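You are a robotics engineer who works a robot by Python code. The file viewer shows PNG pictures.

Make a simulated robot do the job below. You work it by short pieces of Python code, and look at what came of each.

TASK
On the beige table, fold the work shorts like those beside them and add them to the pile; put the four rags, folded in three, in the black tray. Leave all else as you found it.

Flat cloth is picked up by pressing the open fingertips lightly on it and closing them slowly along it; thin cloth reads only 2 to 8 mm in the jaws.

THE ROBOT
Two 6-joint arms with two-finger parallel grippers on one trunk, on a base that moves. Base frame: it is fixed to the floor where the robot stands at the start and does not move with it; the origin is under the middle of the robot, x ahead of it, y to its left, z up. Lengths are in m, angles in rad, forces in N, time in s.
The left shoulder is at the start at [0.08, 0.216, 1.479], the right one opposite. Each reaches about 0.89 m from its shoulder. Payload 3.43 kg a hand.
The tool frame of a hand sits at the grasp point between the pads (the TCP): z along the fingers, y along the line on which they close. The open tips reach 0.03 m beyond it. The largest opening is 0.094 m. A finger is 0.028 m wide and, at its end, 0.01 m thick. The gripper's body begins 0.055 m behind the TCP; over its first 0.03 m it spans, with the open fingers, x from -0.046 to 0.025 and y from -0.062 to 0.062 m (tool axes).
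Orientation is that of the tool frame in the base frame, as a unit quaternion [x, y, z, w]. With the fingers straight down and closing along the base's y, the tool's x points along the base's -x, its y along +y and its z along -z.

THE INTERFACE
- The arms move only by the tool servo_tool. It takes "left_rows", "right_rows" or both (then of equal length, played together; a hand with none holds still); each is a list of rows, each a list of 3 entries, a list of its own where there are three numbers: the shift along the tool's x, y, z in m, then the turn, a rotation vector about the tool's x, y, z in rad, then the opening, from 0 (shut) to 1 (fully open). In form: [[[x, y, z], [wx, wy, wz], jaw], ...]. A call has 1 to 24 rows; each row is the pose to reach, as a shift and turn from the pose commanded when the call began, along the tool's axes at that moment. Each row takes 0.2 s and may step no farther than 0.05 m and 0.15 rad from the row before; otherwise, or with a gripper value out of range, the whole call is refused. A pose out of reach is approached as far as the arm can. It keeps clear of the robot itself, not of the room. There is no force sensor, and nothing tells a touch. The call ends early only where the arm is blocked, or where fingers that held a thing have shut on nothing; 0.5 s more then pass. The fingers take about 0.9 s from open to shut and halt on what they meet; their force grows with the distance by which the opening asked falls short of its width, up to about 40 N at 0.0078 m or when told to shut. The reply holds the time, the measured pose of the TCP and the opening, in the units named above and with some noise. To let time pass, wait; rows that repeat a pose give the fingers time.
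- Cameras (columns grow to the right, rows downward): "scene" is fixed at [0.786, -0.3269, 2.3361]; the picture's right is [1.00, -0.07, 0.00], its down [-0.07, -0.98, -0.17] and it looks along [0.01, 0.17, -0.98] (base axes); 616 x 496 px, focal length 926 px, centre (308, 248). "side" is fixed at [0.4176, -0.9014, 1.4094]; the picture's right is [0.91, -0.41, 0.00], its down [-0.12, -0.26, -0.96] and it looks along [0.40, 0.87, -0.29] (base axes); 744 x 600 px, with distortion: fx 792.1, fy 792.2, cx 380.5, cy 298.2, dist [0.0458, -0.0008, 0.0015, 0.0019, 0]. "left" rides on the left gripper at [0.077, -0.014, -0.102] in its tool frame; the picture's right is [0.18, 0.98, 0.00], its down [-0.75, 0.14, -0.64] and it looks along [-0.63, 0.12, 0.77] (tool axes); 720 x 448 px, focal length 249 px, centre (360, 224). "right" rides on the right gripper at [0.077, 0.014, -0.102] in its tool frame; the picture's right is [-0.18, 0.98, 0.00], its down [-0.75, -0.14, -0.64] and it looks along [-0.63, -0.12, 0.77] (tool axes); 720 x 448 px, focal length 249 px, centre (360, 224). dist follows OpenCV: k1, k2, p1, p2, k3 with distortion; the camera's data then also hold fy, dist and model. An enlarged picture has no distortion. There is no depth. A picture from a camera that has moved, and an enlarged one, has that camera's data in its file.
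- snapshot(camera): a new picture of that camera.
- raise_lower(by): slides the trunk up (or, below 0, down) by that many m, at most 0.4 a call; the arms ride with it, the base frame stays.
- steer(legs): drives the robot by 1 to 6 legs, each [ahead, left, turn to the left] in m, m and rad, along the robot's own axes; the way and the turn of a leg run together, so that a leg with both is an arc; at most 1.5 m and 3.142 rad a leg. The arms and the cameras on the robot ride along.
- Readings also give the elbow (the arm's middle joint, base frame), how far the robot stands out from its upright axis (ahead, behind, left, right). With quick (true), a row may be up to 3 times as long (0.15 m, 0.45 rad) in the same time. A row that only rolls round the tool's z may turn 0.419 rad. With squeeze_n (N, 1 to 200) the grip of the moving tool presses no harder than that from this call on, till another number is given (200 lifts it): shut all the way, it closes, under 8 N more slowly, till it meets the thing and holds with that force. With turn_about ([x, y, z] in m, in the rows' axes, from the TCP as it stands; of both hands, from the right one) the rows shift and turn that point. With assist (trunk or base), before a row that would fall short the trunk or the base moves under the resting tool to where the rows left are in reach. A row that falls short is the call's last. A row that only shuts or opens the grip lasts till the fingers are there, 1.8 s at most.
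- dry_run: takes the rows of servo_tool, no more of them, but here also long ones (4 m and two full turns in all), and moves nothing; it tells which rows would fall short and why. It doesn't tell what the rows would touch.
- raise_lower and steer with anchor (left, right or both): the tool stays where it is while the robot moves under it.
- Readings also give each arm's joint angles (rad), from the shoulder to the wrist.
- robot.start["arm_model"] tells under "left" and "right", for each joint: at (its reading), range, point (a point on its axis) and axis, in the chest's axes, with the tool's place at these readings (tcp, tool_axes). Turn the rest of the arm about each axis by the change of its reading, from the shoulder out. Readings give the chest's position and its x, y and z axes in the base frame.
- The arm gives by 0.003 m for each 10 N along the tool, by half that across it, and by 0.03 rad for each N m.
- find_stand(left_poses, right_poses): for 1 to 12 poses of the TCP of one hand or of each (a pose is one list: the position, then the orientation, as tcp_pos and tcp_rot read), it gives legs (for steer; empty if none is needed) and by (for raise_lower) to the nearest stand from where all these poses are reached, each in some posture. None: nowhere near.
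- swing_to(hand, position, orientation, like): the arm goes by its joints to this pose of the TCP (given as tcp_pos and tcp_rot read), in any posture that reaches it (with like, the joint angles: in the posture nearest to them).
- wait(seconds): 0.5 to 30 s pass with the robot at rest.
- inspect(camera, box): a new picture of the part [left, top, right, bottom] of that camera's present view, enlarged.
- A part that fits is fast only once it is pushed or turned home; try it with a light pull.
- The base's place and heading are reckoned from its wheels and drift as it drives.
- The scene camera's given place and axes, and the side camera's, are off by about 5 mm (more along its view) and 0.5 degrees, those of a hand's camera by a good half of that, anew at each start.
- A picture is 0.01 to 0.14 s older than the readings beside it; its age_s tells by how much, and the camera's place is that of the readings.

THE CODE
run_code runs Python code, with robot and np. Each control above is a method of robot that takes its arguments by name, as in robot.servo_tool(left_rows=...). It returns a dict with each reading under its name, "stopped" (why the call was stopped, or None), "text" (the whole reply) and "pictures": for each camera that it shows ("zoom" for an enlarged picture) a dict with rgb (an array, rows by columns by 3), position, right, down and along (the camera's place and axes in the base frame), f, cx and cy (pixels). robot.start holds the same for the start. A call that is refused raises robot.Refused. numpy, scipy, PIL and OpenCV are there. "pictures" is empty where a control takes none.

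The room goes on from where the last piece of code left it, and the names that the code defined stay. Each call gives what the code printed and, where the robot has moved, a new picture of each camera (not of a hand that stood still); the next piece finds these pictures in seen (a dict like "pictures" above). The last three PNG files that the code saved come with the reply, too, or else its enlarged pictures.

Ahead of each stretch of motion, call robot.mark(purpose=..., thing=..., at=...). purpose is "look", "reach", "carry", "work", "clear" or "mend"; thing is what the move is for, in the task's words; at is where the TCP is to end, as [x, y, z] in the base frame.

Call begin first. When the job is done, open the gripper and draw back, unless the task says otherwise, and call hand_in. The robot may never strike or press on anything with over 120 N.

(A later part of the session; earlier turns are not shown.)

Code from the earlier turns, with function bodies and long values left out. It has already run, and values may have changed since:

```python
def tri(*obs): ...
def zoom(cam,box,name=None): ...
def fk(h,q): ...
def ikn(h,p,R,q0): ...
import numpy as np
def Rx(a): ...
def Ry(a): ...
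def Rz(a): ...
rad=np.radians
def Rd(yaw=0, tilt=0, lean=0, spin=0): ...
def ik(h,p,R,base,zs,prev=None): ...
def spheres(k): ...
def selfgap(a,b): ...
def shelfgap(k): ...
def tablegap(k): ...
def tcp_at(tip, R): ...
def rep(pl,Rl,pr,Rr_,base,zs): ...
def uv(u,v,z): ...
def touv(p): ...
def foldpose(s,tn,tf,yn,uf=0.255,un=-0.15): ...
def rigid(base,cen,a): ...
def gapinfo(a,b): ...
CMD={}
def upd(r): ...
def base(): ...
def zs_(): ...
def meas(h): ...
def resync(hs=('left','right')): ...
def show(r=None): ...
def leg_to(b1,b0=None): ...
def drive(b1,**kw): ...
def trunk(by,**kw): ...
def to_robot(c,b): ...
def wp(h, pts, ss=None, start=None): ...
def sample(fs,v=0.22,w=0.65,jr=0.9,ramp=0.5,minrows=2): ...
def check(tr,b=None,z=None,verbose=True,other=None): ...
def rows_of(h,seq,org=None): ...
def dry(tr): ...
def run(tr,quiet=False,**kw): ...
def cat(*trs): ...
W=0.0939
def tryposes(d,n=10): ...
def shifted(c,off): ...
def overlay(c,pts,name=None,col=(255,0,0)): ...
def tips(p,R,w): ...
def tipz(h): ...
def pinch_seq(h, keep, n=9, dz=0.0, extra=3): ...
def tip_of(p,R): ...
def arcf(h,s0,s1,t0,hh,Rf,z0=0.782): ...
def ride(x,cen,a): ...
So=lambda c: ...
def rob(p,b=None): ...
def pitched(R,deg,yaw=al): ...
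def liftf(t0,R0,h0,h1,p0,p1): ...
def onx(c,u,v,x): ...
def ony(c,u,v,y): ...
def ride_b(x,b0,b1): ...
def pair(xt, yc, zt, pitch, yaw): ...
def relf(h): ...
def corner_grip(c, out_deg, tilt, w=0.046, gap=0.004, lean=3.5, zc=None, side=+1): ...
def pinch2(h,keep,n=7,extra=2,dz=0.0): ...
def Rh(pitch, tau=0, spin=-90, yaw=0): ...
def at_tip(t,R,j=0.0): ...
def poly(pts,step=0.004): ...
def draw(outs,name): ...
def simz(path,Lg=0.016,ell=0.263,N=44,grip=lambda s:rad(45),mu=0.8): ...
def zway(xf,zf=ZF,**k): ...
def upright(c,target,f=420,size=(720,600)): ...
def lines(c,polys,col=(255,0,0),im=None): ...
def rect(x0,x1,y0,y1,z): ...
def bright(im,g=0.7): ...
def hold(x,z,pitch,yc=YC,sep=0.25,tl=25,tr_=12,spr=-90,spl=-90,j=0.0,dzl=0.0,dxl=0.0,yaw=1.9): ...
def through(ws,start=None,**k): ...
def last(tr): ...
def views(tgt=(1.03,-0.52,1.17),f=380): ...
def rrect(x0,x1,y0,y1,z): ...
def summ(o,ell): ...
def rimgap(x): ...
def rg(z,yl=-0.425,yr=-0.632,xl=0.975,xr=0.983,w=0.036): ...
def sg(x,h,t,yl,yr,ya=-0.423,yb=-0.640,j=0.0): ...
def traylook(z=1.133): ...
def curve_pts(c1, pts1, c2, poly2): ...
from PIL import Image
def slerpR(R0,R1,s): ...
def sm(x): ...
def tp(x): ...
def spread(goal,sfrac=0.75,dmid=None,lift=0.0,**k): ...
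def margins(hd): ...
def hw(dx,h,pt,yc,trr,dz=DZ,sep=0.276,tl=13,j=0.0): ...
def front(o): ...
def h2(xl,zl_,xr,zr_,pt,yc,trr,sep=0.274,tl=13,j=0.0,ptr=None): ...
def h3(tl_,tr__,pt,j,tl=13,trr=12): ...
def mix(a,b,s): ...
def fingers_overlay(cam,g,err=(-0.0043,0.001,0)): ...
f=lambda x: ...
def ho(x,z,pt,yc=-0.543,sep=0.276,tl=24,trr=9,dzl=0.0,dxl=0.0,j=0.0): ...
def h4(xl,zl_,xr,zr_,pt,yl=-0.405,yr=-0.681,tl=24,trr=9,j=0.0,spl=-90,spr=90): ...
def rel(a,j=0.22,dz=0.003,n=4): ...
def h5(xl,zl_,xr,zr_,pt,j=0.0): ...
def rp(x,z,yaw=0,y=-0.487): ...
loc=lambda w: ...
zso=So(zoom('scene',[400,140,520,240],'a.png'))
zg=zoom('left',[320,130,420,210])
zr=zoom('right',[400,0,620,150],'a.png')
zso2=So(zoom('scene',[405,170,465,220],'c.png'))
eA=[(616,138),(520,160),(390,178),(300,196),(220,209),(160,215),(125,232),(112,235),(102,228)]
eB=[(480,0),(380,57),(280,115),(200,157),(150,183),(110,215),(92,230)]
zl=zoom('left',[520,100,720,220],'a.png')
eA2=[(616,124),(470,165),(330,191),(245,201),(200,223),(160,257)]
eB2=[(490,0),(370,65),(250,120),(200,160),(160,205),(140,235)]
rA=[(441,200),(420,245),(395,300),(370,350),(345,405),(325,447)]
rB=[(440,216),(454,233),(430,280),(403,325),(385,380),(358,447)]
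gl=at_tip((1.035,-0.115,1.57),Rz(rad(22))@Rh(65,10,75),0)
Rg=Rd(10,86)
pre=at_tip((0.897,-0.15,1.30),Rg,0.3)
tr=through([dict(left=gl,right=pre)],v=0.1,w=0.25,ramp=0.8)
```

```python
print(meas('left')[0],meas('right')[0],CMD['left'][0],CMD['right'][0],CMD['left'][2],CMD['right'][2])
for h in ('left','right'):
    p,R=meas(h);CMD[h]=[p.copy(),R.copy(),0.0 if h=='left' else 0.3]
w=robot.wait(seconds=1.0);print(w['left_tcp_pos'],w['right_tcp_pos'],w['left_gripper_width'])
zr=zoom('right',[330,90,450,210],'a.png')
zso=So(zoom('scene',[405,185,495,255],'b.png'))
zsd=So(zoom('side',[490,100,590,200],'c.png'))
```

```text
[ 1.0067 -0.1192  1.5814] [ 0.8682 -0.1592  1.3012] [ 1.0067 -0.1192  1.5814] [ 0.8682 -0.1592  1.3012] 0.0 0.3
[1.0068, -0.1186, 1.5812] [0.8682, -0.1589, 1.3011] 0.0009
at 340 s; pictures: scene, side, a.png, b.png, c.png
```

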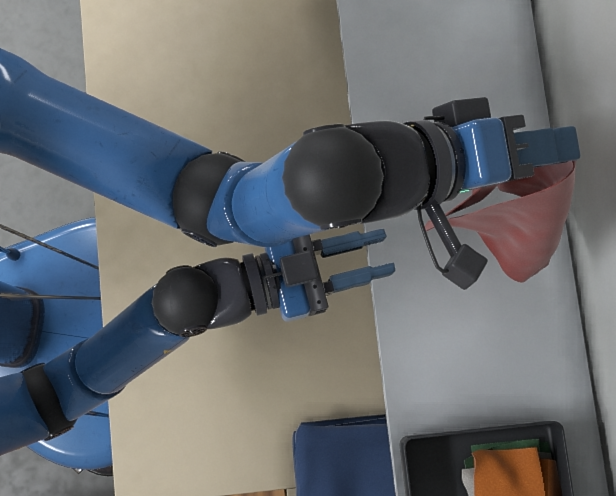

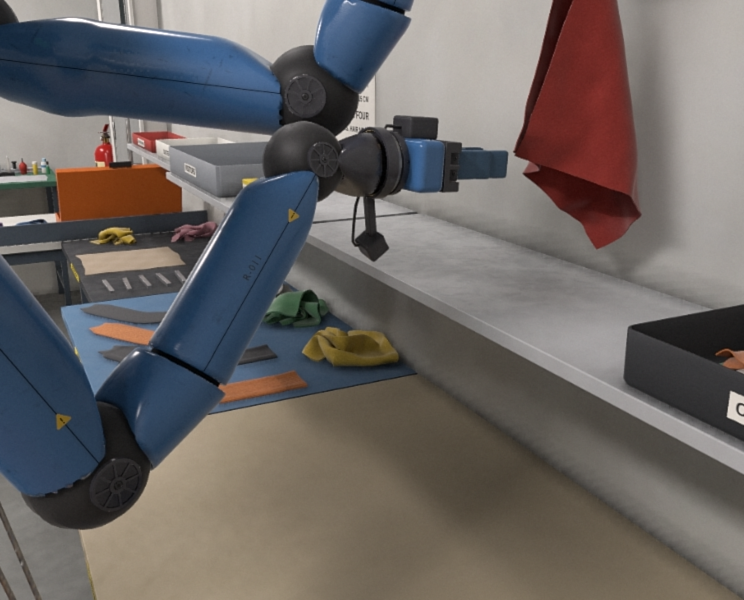

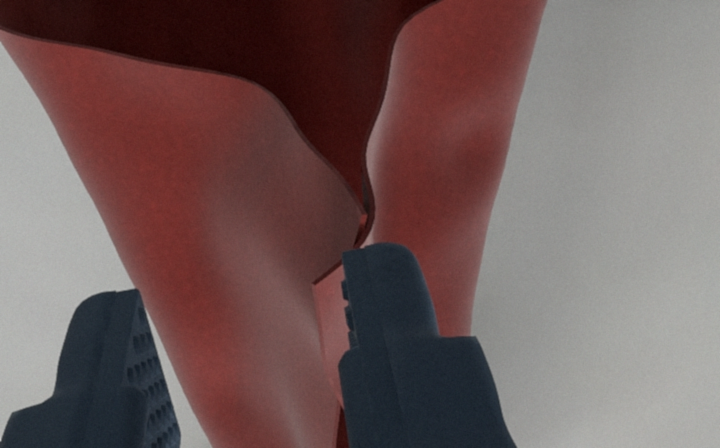

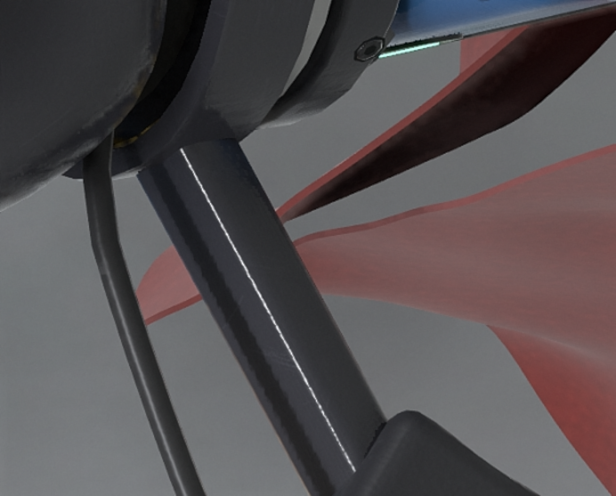

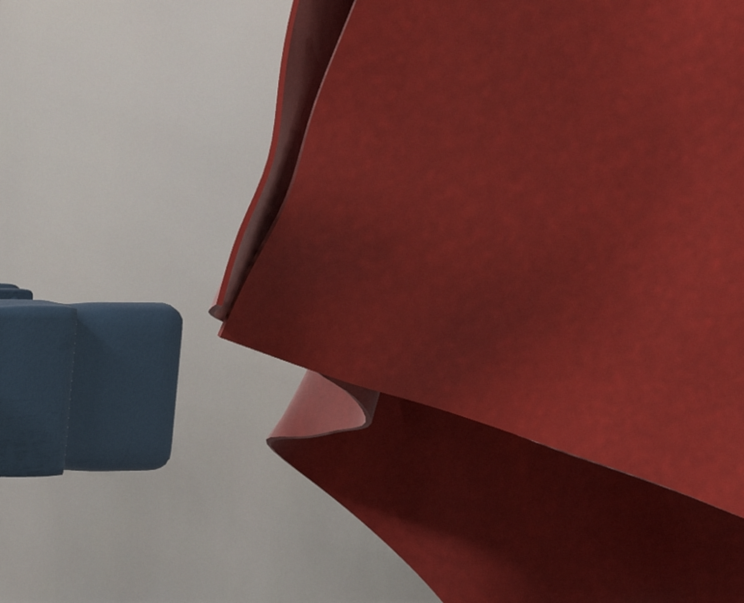

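```python
print('A',tri((zr,315,283),(zso,148,322),(zsd,218,336)),tri((zr,315,283),(zsd,218,336)),tri((zr,315,283),(zso,148,322)))
print('B?',tri((zr,365,215),(zsd,210,311)),tri((zr,315,283),(zsd,222,322)),tri((zr,372,225),(zsd,210,311)),tri((zr,365,215),(zsd,218,336)))
print('lower A',curve_pts(zsd,[(222,337),(250,346),(290,360),(340,378),(400,398),(500,430)],zr,[(315,283),(345,260),(365,235),(366,212),(335,172),(295,122),(265,85),(180,68),(0,35)]))
print('edge A',curve_pts(zsd,[(230,315),(250,272),(275,220),(295,170)],zr,[(315,283),(320,330),(328,370),(340,400),(338,447)]))
zsd2=So(zoom('side',[500,135,540,175],'a.png'));zr2=zoom('right',[360,125,410,195],'b.png')
```

```text
A (array([ 0.9402, -0.1358,  1.3059]), [0.0035, 0.0023, 0.0025]) (array([ 0.9387, -0.1352,  1.3057]), [0.0027, 0.0027]) (array([ 0.9409, -0.1358,  1.3088]), [0.0022, 0.0022])
B? (array([ 0.9515, -0.1179,  1.3038]), [0.0023, 0.0023]) (array([ 0.9406, -0.1345,  1.3074]), [0.0018, 0.0018]) (array([ 0.9511, -0.1173,  1.3049]), [0.001, 0.001]) (array([ 0.9512, -0.1191,  1.3013]), [0.0002, 0.0002])
lower A [[ 0.9525 -0.1187  1.3009  0.0001]
 [ 0.9585 -0.1196  1.299   0.0001]
 [ 0.9669 -0.121   1.2961  0.0001]
 [ 0.9775 -0.1229  1.2923  0.0001]
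 [ 0.9903 -0.1252  1.2879  0.0001]
 [ 1.0093 -0.1324  1.2816  0.0001]]
edge A [[ 0.9427 -0.1341  1.3085  0.0017]
 [ 0.949  -0.1323  1.3147  0.    ]
 [ 0.9546 -0.1316  1.3241  0.    ]
 [ 0.9591 -0.1308  1.3331  0.    ]]
at 340 s; pictures: a.png, b.png
```

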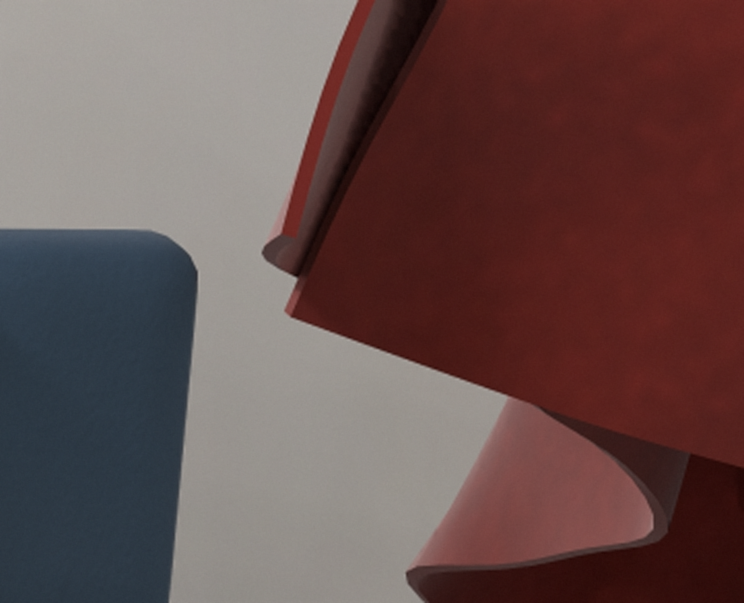

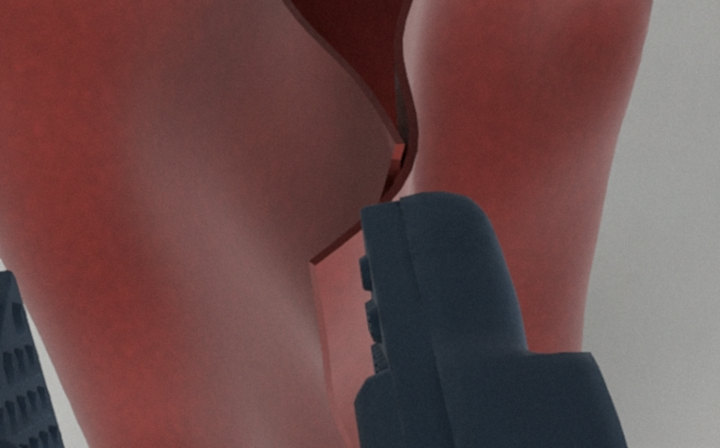

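```python
gl=at_tip((1.04,-0.115,1.57),Rz(rad(12))@Rh(65,10,108),0)
Rg=Rd(24,98)
pre=at_tip((0.925,-0.175,1.385),Rg,0.3)
L0,R0=CMD['left'],CMD['right']
m=mix(R0,pre,0.4);m=(m[0]+[0,-0.012,-0.02],slerpR(R0[1],Rg,0.65),0.3)
tr=through([dict(left=mix(L0,gl,0.45),right=m),dict(left=gl,right=pre)],v=0.1,w=0.3,ramp=0.8)
check(tr)
print([check(dict(left=[a]*2,right=[b]*2),verbose=False)['self'][0] for a,b in zip(tr['left'],tr['right'])])
for t,pt in (((1.0,-0.14,1.44),100),((0.99,-0.14,1.39),98),((0.975,-0.146,1.305),85),((0.975,-0.146,1.305),75)): print(t,check(dict(left=[gl]*2,right=[at_tip(t,Rd(22,pt),0.3)]*2),verbose=False)['self'])
```

```text
13 rows {'self': (0.0, 0), 'Lreach': (0.147, 0), 'Llim': (0.218, 6), 'Lshelf': (0.229, 11), 'Ltable': (0.533, 12), 'Lsing': (1.777, 0), 'Rreach': (0.259, 12), 'Rlim': (0.494, 1), 'Rshelf': (0.115, 6), 'Rtable': (0.262, 4), 'Rsing': (0.732, 6), 'L-dq': (-0.054, 7), 'R-dq': (-0.092, 5)}
[0.0, 0.004, 0.009, 0.017, 0.024, 0.03, 0.034, 0.036, 0.038, 0.041, 0.044, 0.047, 0.048]
(1.0, -0.14, 1.44) (0.053, 1)
(0.99, -0.14, 1.39) (0.05, 0)
(0.975, -0.146, 1.305) (0.058, 1)
(0.975, -0.146, 1.305) (0.051, 0)
at 340 s; pictures: none, as the robot has not moved
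```

```python
if 'every row' in dry(tr)['text']:
    robot.mark(purpose="reach",thing="red rag",at=[0.95,-0.15,1.385])
    r=run(tr)
    robot.wait(seconds=1.5)
    zr=zoom('right',[290,0,490,270],'a.png')
    zso=So(zoom('scene',[420,150,560,270],'b.png'))
    zsd=So(zoom('side',[480,0,640,200],'c.png'))
    zl=zoom('left',[370,60,720,260])
```

```text
DRY: every row is in reach
t 344.2 base [ 0.2714 -0.1254 -0.217 ] zs 1.429 | L [ 1.0126 -0.1139  1.5824] err(mm) [-0.1  1.6 -0.1] 0.3deg w 0.0009 | R [ 0.8979 -0.1868  1.3813] err(mm) [0.  0.3 0.5] 0.4deg w 0.0288
at 347 s; pictures: scene, right, left, side, a.png, b.png, c.png
```

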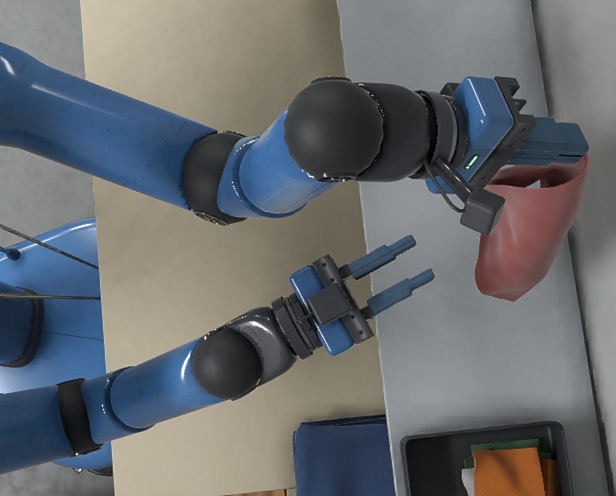

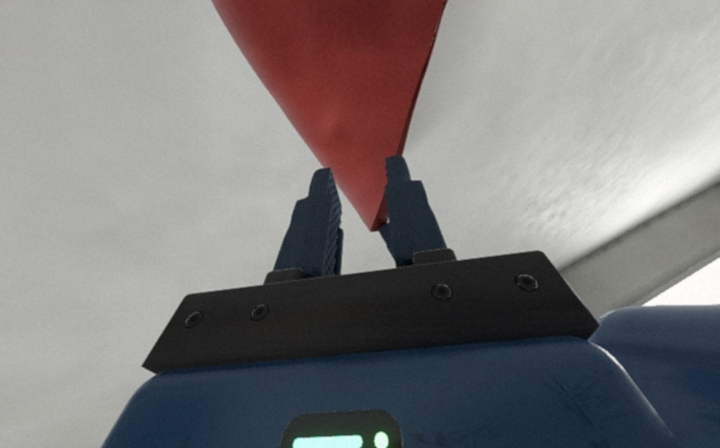

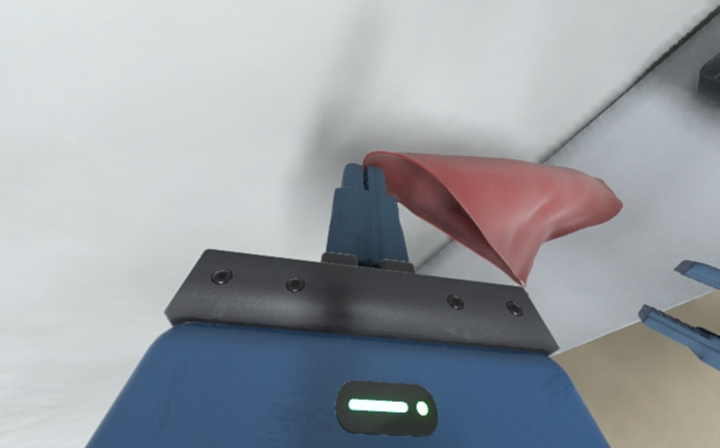

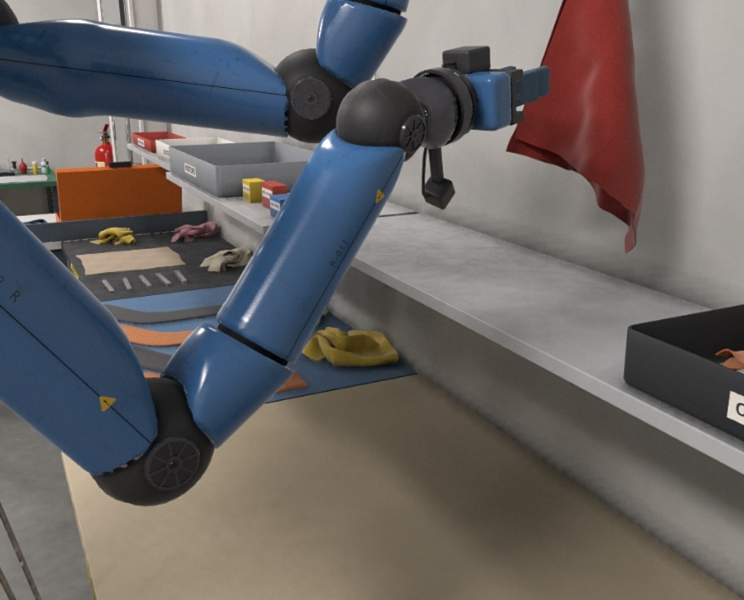

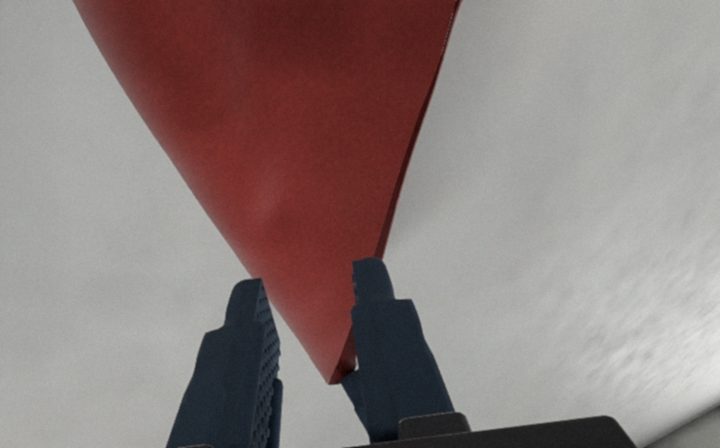

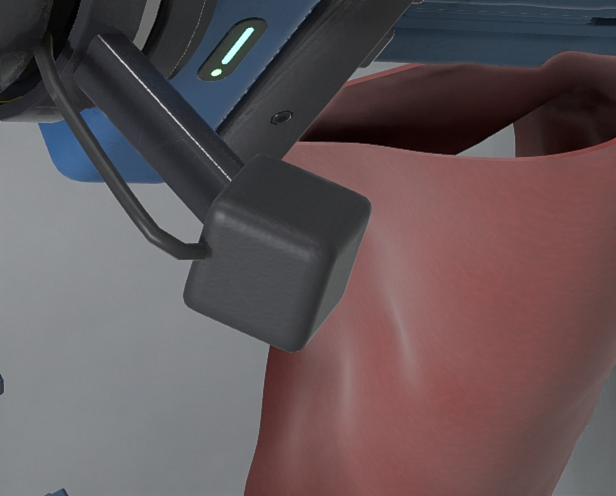

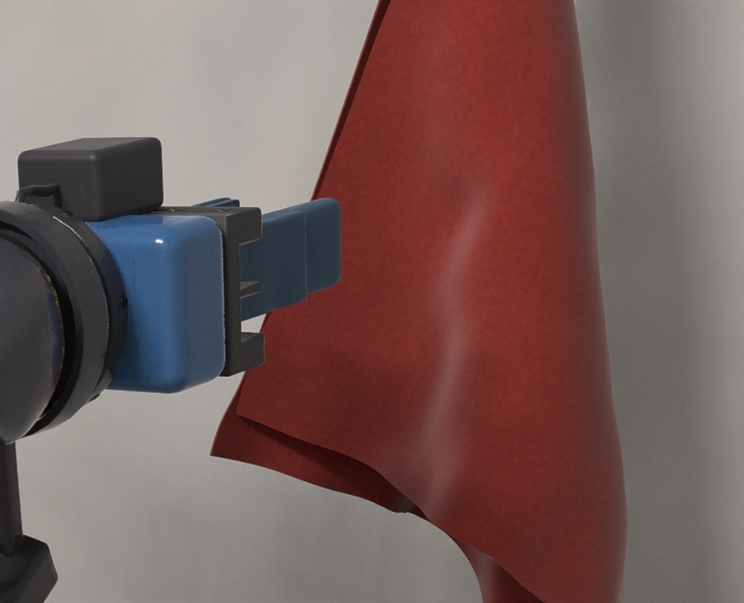

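```python
gl=at_tip((1.065,-0.10,1.537),Rz(rad(16))@Rh(39,0,88),0)
Rg=Rd(22,98)
pre=at_tip((0.95,-0.135,1.385),Rg,0.36)
L0,R0=CMD['left'],CMD['right']
tr=through([dict(left=mix(L0,gl,0.6),right=mix(R0,pre,0.25)),dict(left=gl,right=pre)],v=0.08,w=0.25,ramp=0.9)
check(tr)
print([check(dict(left=[a]*2,right=[b]*2),verbose=False)['self'][0] for a,b in zip(tr['left'],tr['right'])])
for t,pt in (((1.04,-0.09,1.43),100),((1.02,-0.09,1.39),98),((1.0,-0.09,1.27),85),((1.0,-0.09,1.27),75)): print(t,check(dict(left=[gl]*2,right=[at_tip(t,Rd(15,pt),0.3)]*2),verbose=False))
```

```text
16 rows {'self': (0.041, 6), 'Lreach': (0.047, 15), 'Llim': (0.052, 13), 'Lshelf': (0.23, 0), 'Ltable': (0.534, 0), 'Lsing': (1.787, 0), 'Rreach': (0.227, 15), 'Rlim': (0.544, 0), 'Rshelf': (0.141, 15), 'Rtable': (0.287, 0), 'Rsing': (0.724, 15), 'L-dq': (-0.063, 11), 'R-dq': (-0.014, 11)}
[0.047, 0.046, 0.045, 0.043, 0.042, 0.041, 0.041, 0.041, 0.043, 0.045, 0.048, 0.052, 0.057, 0.061, 0.064, 0.065]
(1.04, -0.09, 1.43) {'self': (0.037, 0), 'Lreach': (0.047, 1), 'Llim': (0.052, 0), 'Lshelf': (0.322, 1), 'Ltable': (0.603, 0), 'Lsing': (1.955, 1), 'Rreach': (0.13, 0), 'Rlim': (1.091, 1), 'Rshelf': (0.173, 0), 'Rtable': (0.373, 1), 'Rsing': (0.554, 0), 'L-dq': (-0.0, 1), 'R-dq': (-0.0, 1)}
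(1.02, -0.09, 1.39) {'self': (0.048, 0), 'Lreach': (0.047, 1), 'Llim': (0.052, 0), 'Lshelf': (0.322, 1), 'Ltable': (0.603, 0), 'Lsing': (1.955, 1), 'Rreach': (0.147, 1), 'Rlim': (1.011, 1), 'Rshelf': (0.138, 1), 'Rtable': (0.346, 1), 'Rsing': (0.574, 1), 'L-dq': (-0.0, 1), 'R-dq': (-0.0, 1)}
(1.0, -0.09, 1.27) {'self': (0.097, 0), 'Lreach': (0.047, 1), 'Llim': (0.052, 0), 'Lshelf': (0.322, 1), 'Ltable': (0.603, 0), 'Lsing': (1.955, 1), 'Rreach': (0.153, 1), 'Rlim': (0.982, 1), 'Rshelf': (0.051, 0), 'Rtable': (0.31, 0), 'Rsing': (0.689, 1), 'L-dq': (-0.0, 1), 'R-dq': (-0.0, 1)}
(1.0, -0.09, 1.27) {'self': (0.064, 1), 'Lreach': (0.047, 1), 'Llim': (0.052, 0), 'Lshelf': (0.322, 1), 'Ltable': (0.603, 0), 'Lsing': (1.955, 1), 'Rreach': (0.155, 1), 'Rlim': (0.971, 0), 'Rshelf': (0.079, 0), 'Rtable': (0.327, 0), 'Rsing': (0.942, 1), 'L-dq': (-0.0, 1), 'R-dq': (-0.0, 1)}
at 347 s; pictures: none, as the robot has not moved
```

```python
gl=at_tip((1.065,-0.10,1.537),Rz(rad(16))@Rh(42,0,88),0)
pre=at_tip((0.935,-0.14,1.385),Rg,0.36)
tr=through([dict(left=mix(L0,gl,0.6),right=mix(R0,pre,0.25)),dict(left=gl,right=pre)],v=0.08,w=0.25,ramp=0.9)
o=check(tr)
if 'every row' in dry(tr)['text'] and o['self'][0]>0.02:
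    robot.mark(purpose="work",thing="red rag",at=[float(v) for v in gl[0]])
    r=run(tr)
    robot.wait(seconds=1.5)
    zr=zoom('right',[290,0,490,270],'a.png')
    zl=zoom('left',[350,80,640,290],'b.png')
    zsd=So(zoom('side',[500,0,680,240],'c.png'))
```

```text
16 rows {'self': (0.036, 7), 'Lreach': (0.057, 15), 'Llim': (0.066, 15), 'Lshelf': (0.23, 0), 'Ltable': (0.534, 0), 'Lsing': (1.787, 0), 'Rreach': (0.242, 14), 'Rlim': (0.543, 0), 'Rshelf': (0.146, 15), 'Rtable': (0.287, 0), 'Rsing': (0.753, 15), 'L-dq': (-0.055, 11), 'R-dq': (-0.014, 11)}
DRY: every row is in reach
t 350.7 base [ 0.2714 -0.1254 -0.217 ] zs 1.429 | L [ 1.0454 -0.1041  1.5587] err(mm) [-0.3  1.4 -0.6] 0.5deg w 0.0009 | R [ 0.9075 -0.151   1.3806] err(mm) [ 0.   0.1 -0.2] 0.0deg w 0.0318
at 352 s; pictures: scene, right, left, side, a.png, b.png, c.png
```

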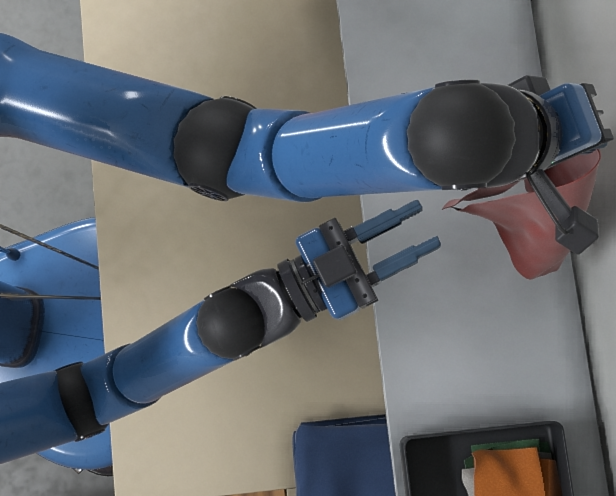

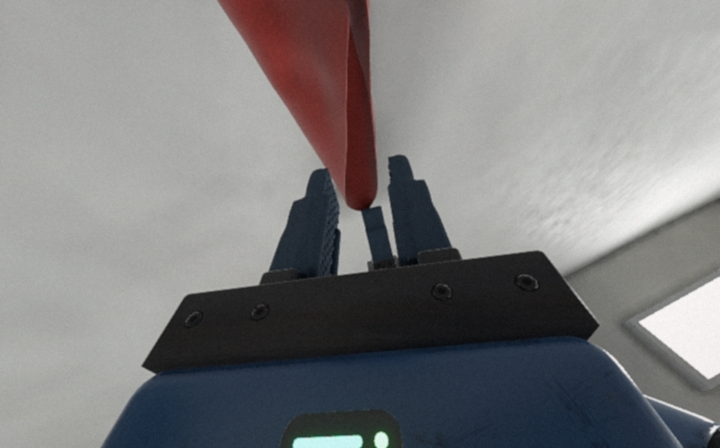

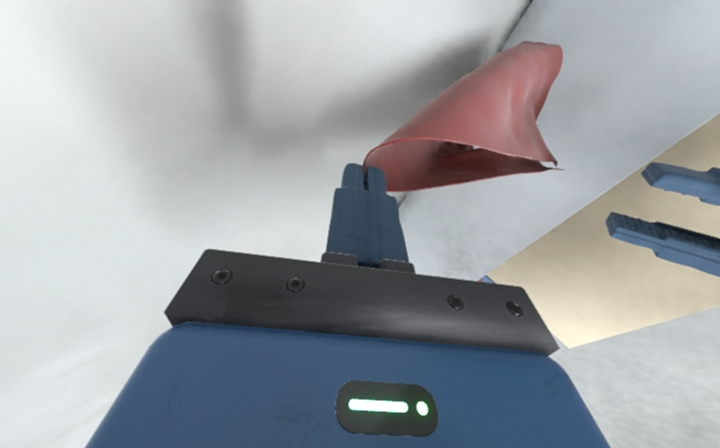

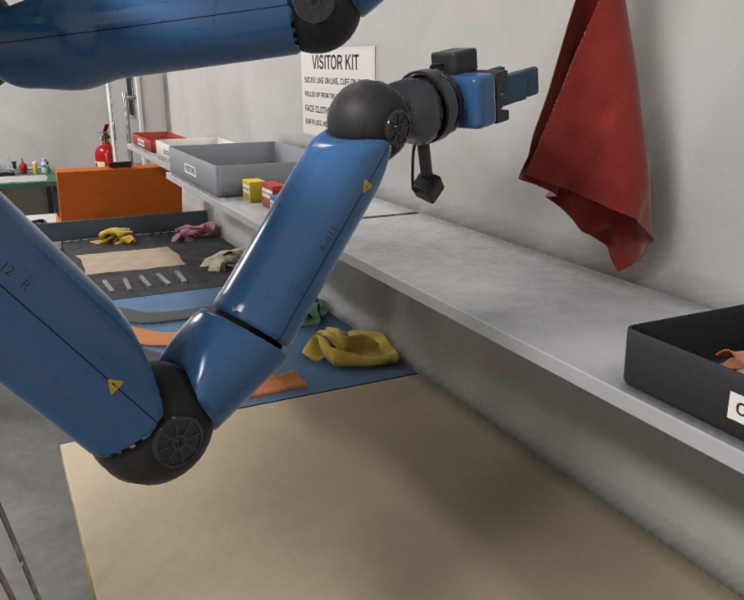

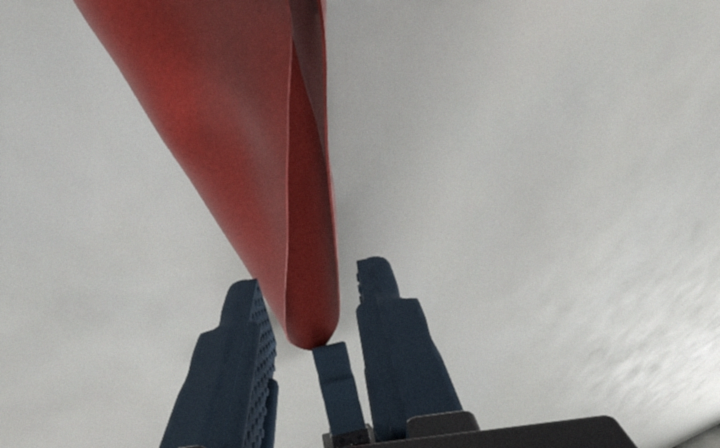

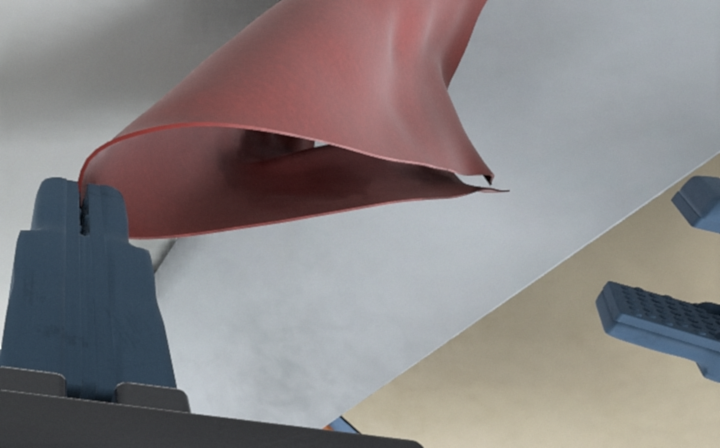

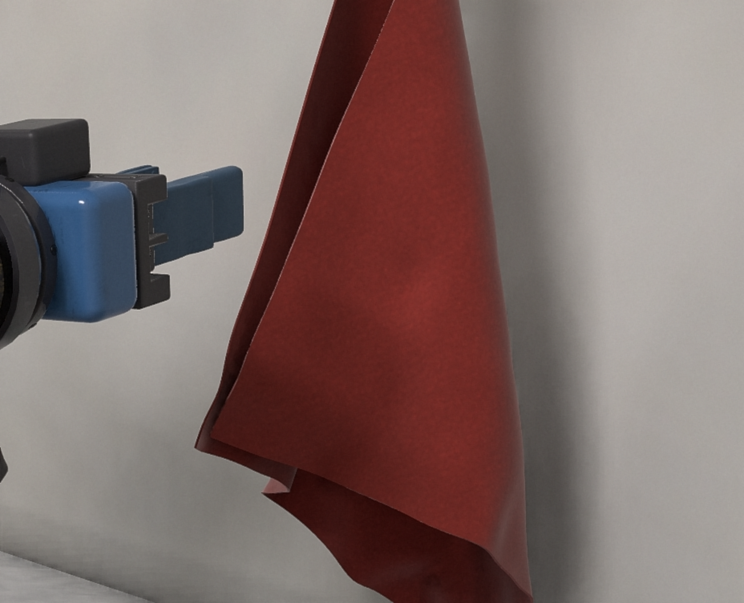

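```python
sA=[(394,0),(370,55),(345,112),(322,170),(300,228),(278,280),(255,335),(235,385),(210,437)]
sB=[(334,0),(312,70),(292,145),(272,210),(250,280),(232,340),(218,395),(195,447)]
lA=[(85,165),(115,140),(160,126),(210,124),(260,130),(315,141),(360,152),(400,162),(450,172),(485,177),(492,183)]
lB=[(130,238),(190,234),(260,224),(330,212),(400,200),(450,195),(480,190),(510,190)]
rA=[(291,0),(293,45),(288,100),(288,170),(287,250),(285,320)]
rB=[(325,0),(326,80),(328,150),(333,210),(338,270),(339,320)]
A=curve_pts(zsd,sA,zl,lA);print('A side+left\n',A)
print('A side+right\n',curve_pts(zsd,sA[:6],zr,rA))
B=curve_pts(zsd,sB,zl,lB);print('B side+left\n',B)
print('B side+right\n',curve_pts(zsd,sB[:5],zr,rB))
zso=So(zoom('scene',[430,165,530,245],'a.png'))
print(tri((zsd,210,437),(zl,491,183)),tri((zsd,195,447),(zl,510,190)))
```

```text
A side+left
 [[ 1.0496 -0.1261  1.4722  0.    ]
 [ 1.0404 -0.1237  1.4486  0.0001]
 [ 1.0309 -0.1206  1.4238  0.    ]
 [ 1.0234 -0.1163  1.3983  0.    ]
 [ 1.0166 -0.1115  1.3722  0.    ]
 [ 1.0081 -0.1086  1.3486  0.    ]
 [ 0.9992 -0.1055  1.3232  0.0001]
 [ 0.9906 -0.1034  1.3     0.    ]
 [ 0.9798 -0.101   1.2756  0.0001]]
A side+right
 [[ 1.0486 -0.1275  1.472   0.0001]
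 [ 1.0397 -0.1246  1.4485  0.0001]
 [ 1.0295 -0.1222  1.4239  0.0001]
 [ 1.0215 -0.1186  1.3984  0.0001]
 [ 1.0141 -0.1148  1.3725  0.0001]
 [ 1.0052 -0.1124  1.349   0.0001]]
B side+left
 [[ 1.0576 -0.072   1.4756  0.    ]
 [ 1.0545 -0.0625  1.4442  0.    ]
 [ 1.0654 -0.0354  1.4093  0.    ]
 [ 1.055  -0.0362  1.3778  0.    ]
 [ 1.0248 -0.0631  1.3455  0.    ]
 [ 1.0036 -0.0807  1.3187  0.    ]
 [ 1.027  -0.0378  1.2864  0.    ]
 [ 0.9755 -0.0951  1.2703  0.    ]]
B side+right
 [[ 1.0467 -0.0865  1.4744  0.0002]
 [ 1.035  -0.0885  1.4431  0.    ]
 [ 1.0244 -0.0907  1.4094  0.0001]
 [ 1.0134 -0.0933  1.3799  0.    ]
 [ 1.0017 -0.0953  1.348   0.    ]]
(array([ 0.9781, -0.1015,  1.2761]), [0.0011, 0.0011]) (array([ 0.9686, -0.1032,  1.2721]), [0.0012, 0.0012])
at 352 s; pictures: a.png
```

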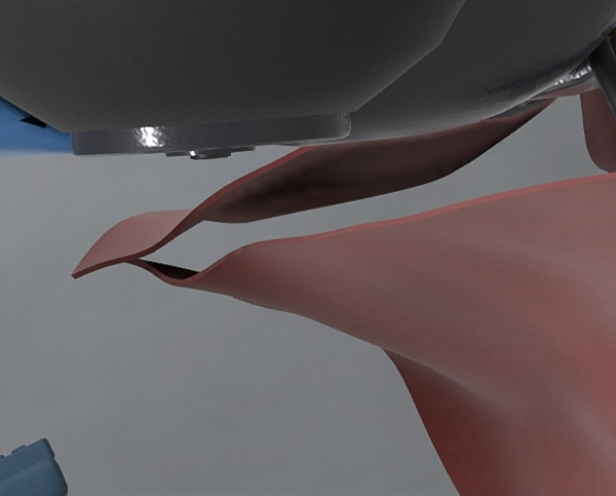

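```python
EA=np.array([[1.030,-0.1218,1.424],[1.022,-0.118,1.398],[1.0148,-0.114,1.372],[1.0062,-0.111,1.349],[0.998,-0.1072,1.323],[0.9895,-0.105,1.30],[0.978,-0.1025,1.276]])
def edge(z): return np.array([np.interp(z,EA[::-1,2],EA[::-1,i]) for i in range(3)])
def astride(z,pitch,depth=0.018,off=0.005,w=0.034,yaw=14):
    R=Rd(yaw,pitch);return at_tip(edge(z)+depth*R[:,2]+(off-w/2)*R[:,1],R,w/W)
a=astride(1.388,95,depth=-0.02);b=astride(1.388,94)
tr=through([dict(right=a),dict(right=b)],v=0.08,w=0.4,ramp=0.5)
o=check(tr)
if 'every row' in dry(tr)['text'] and o['self'][0]>0.02:
    robot.mark(purpose="reach",thing="red rag",at=[float(v) for v in astride(1.283,76)[0]])
    r=run(tr)
    zr=zoom('right',[290,0,490,270],'a.png')
    zl=zoom('left',[400,80,640,260],'b.png')
```

```text
10 rows {'self': (0.049, 0), 'Rreach': (0.143, 9), 'Rlim': (0.619, 0), 'Rshelf': (0.14, 4), 'Rtable': (0.296, 0), 'Rsing': (0.657, 9), 'R-dq': (-0.057, 7)}
DRY: every row is in reach
t 354.7 base [ 0.2714 -0.1254 -0.217 ] zs 1.429 | L [ 1.0452 -0.1036  1.5588] err(mm) [-0.5  1.9 -0.5] 0.3deg w 0.0009 | R [ 1.0104 -0.1306  1.3874] err(mm) [-0.1  0.4  0.2] 0.4deg w 0.0348
at 355 s; pictures: scene, right, side, a.png, b.png
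```

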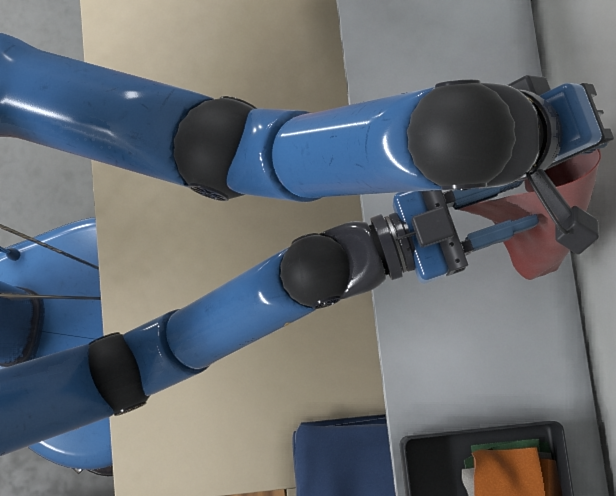

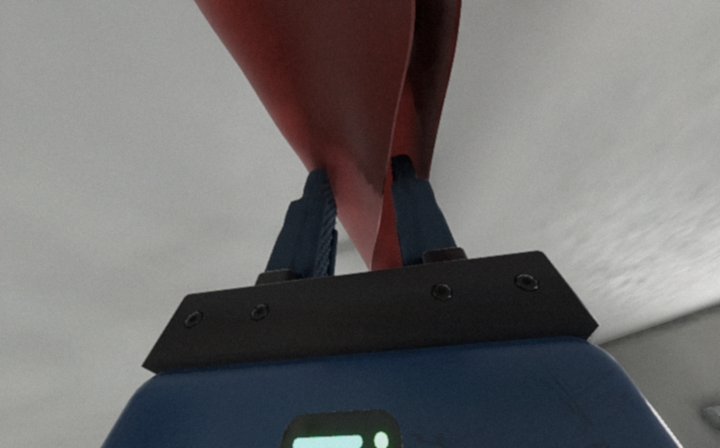

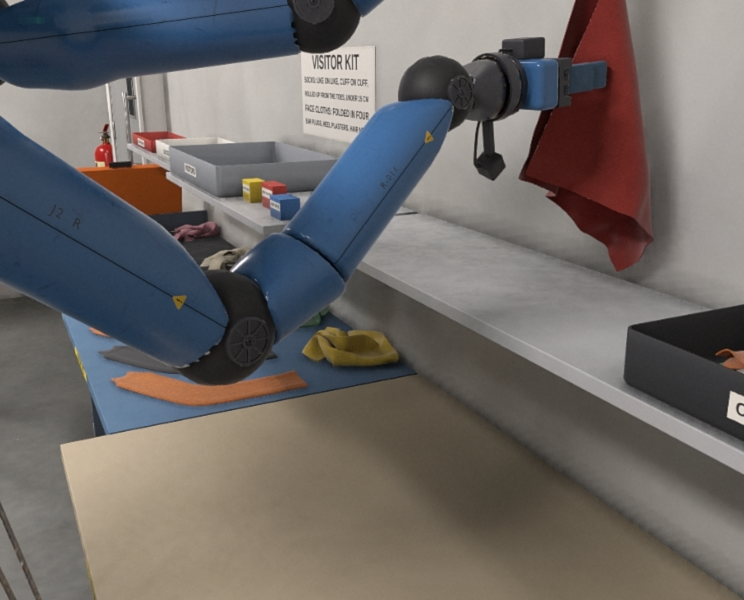

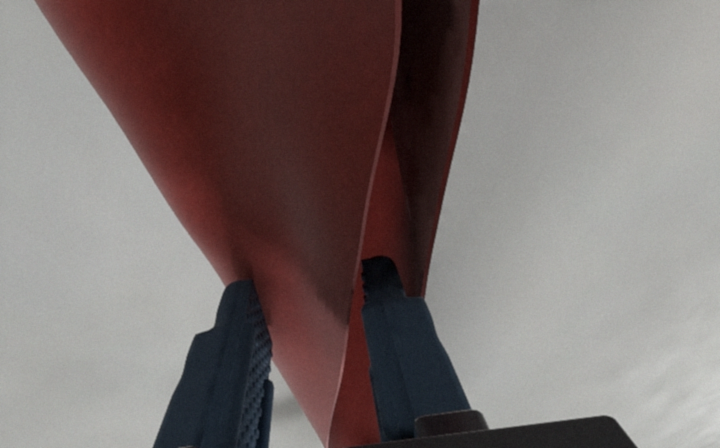

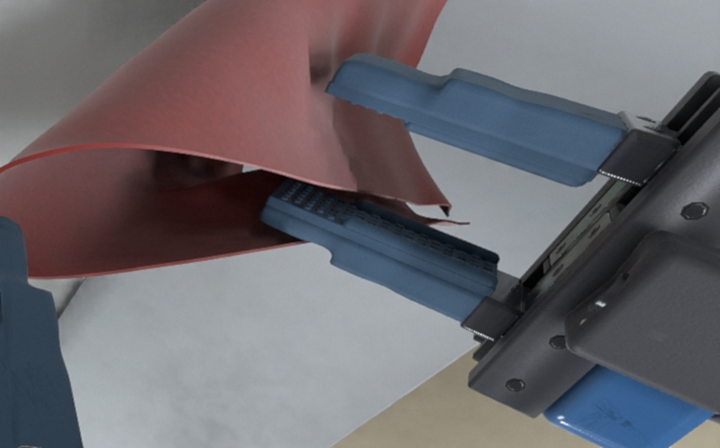

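```python
ws=[dict(right=astride(z,pt,depth=d,off=o,w=w,yaw=12)) for z,pt,d,o,w in [(1.35,87,0.018,0.004,0.033),(1.315,80,0.018,0.003,0.03),(1.283,75,0.017,0.003,0.027)]]
tr=through(ws,v=0.06,w=0.4,ramp=0.5)
o=check(tr)
if 'every row' in dry(tr)['text'] and o['self'][0]>0.02:
    r=run(tr)
    zr=zoom('right',[300,100,450,240],'a.png')
    zl=zoom('left',[500,100,620,210],'b.png')
    zso=So(zoom('scene',[420,165,520,245],'c.png'))
```

```text
12 rows {'self': (0.043, 5), 'Rreach': (0.144, 0), 'Rlim': (0.936, 11), 'Rshelf': (0.088, 11), 'Rtable': (0.327, 11), 'Rsing': (0.668, 0), 'R-dq': (-0.036, 5)}
DRY: every row is in reach
t 357.4 base [ 0.2714 -0.1254 -0.217 ] zs 1.429 | L [ 1.045  -0.1036  1.5589] err(mm) [-0.7  1.9 -0.4] 0.3deg w 0.0009 | R [ 0.9713 -0.1152  1.2866] err(mm) [0.  0.9 0.2] 0.1deg w 0.0279
at 357 s; pictures: scene, right, side, a.png, b.png, c.png
```

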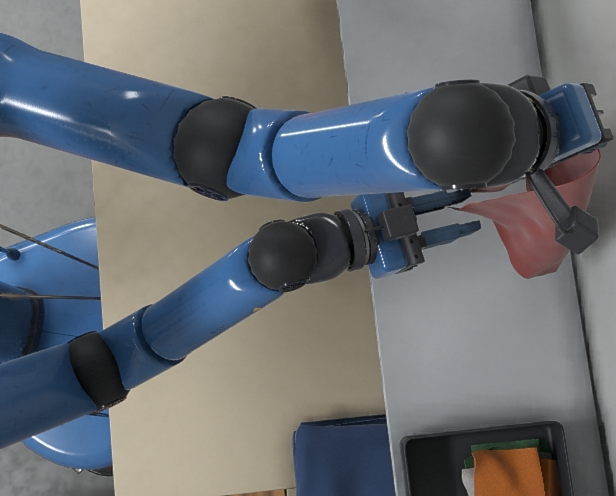

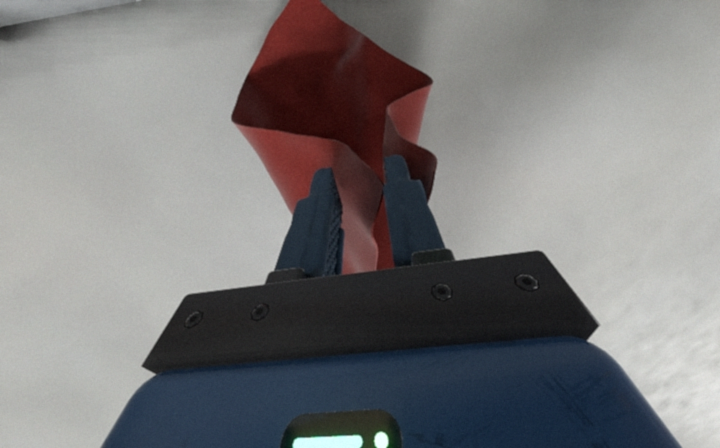

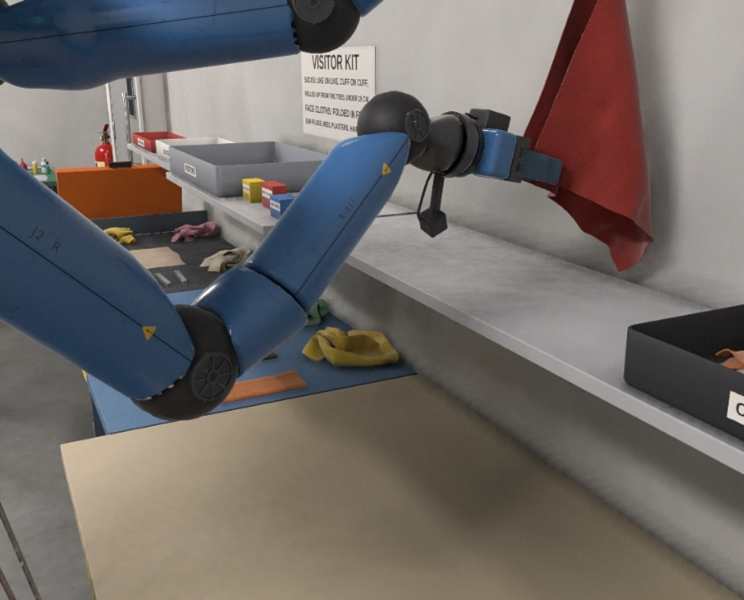

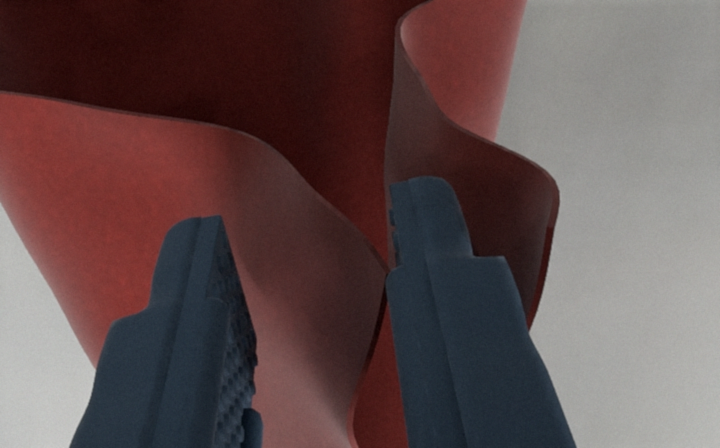

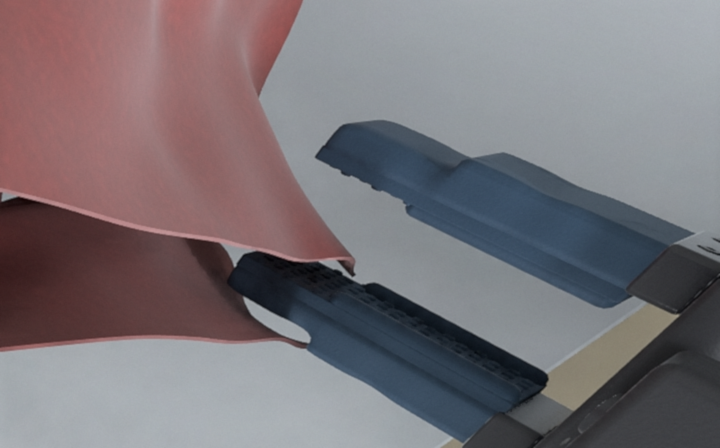

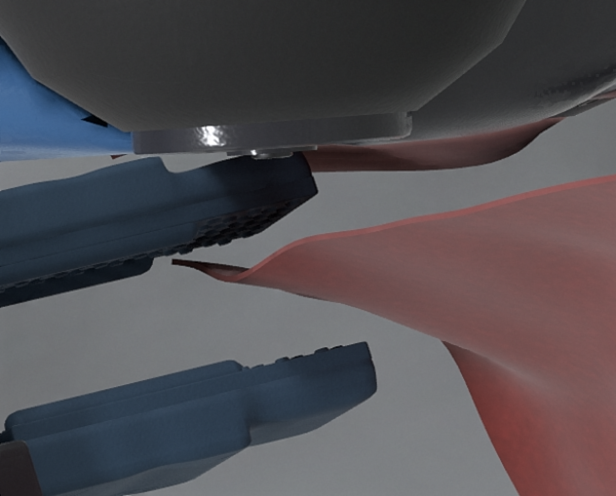

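```python
p,e=tri((zr,387,272),(zl,353,276),(zso,172,261));pm,Rm=meas('right');print(p,e,'in tool',Rm.T@(p-pm))
p0,R0,j0=CMD['right']
rows=[(p0+R0@np.array([0,0.009*min(1,i/4),-0.003*min(1,i/4)]),R0,j0*(1-min(1,i/4))) for i in range(1,7)]
r=run(dict(right=rows))
zr2=zoom('right',[300,100,430,230],'a.png');zl=zoom('left',[500,100,620,210],'b.png')
print(tp(meas('left')),tp(meas('right')),np.linalg.norm(tp(meas('left'))-tp(meas('right'))))
```

```text
[ 0.9738 -0.1019  1.275 ] [0.0017, 0.0018, 0.0034] in tool [0.0099 0.0125 0.008 ]
t 358.7 base [ 0.2714 -0.1254 -0.217 ] zs 1.429 | L [ 1.045  -0.1036  1.5589] err(mm) [-0.7  1.9 -0.4] 0.3deg w 0.0009 | R [ 0.9664 -0.1078  1.2876] err(mm) [-0.1  0.1  0.5] 0.2deg w 0.0018
[ 1.0643 -0.0982  1.5366] [ 0.9947 -0.1017  1.2798] 0.2660452751830102
at 359 s; pictures: scene, right, side, a.png, b.png
```

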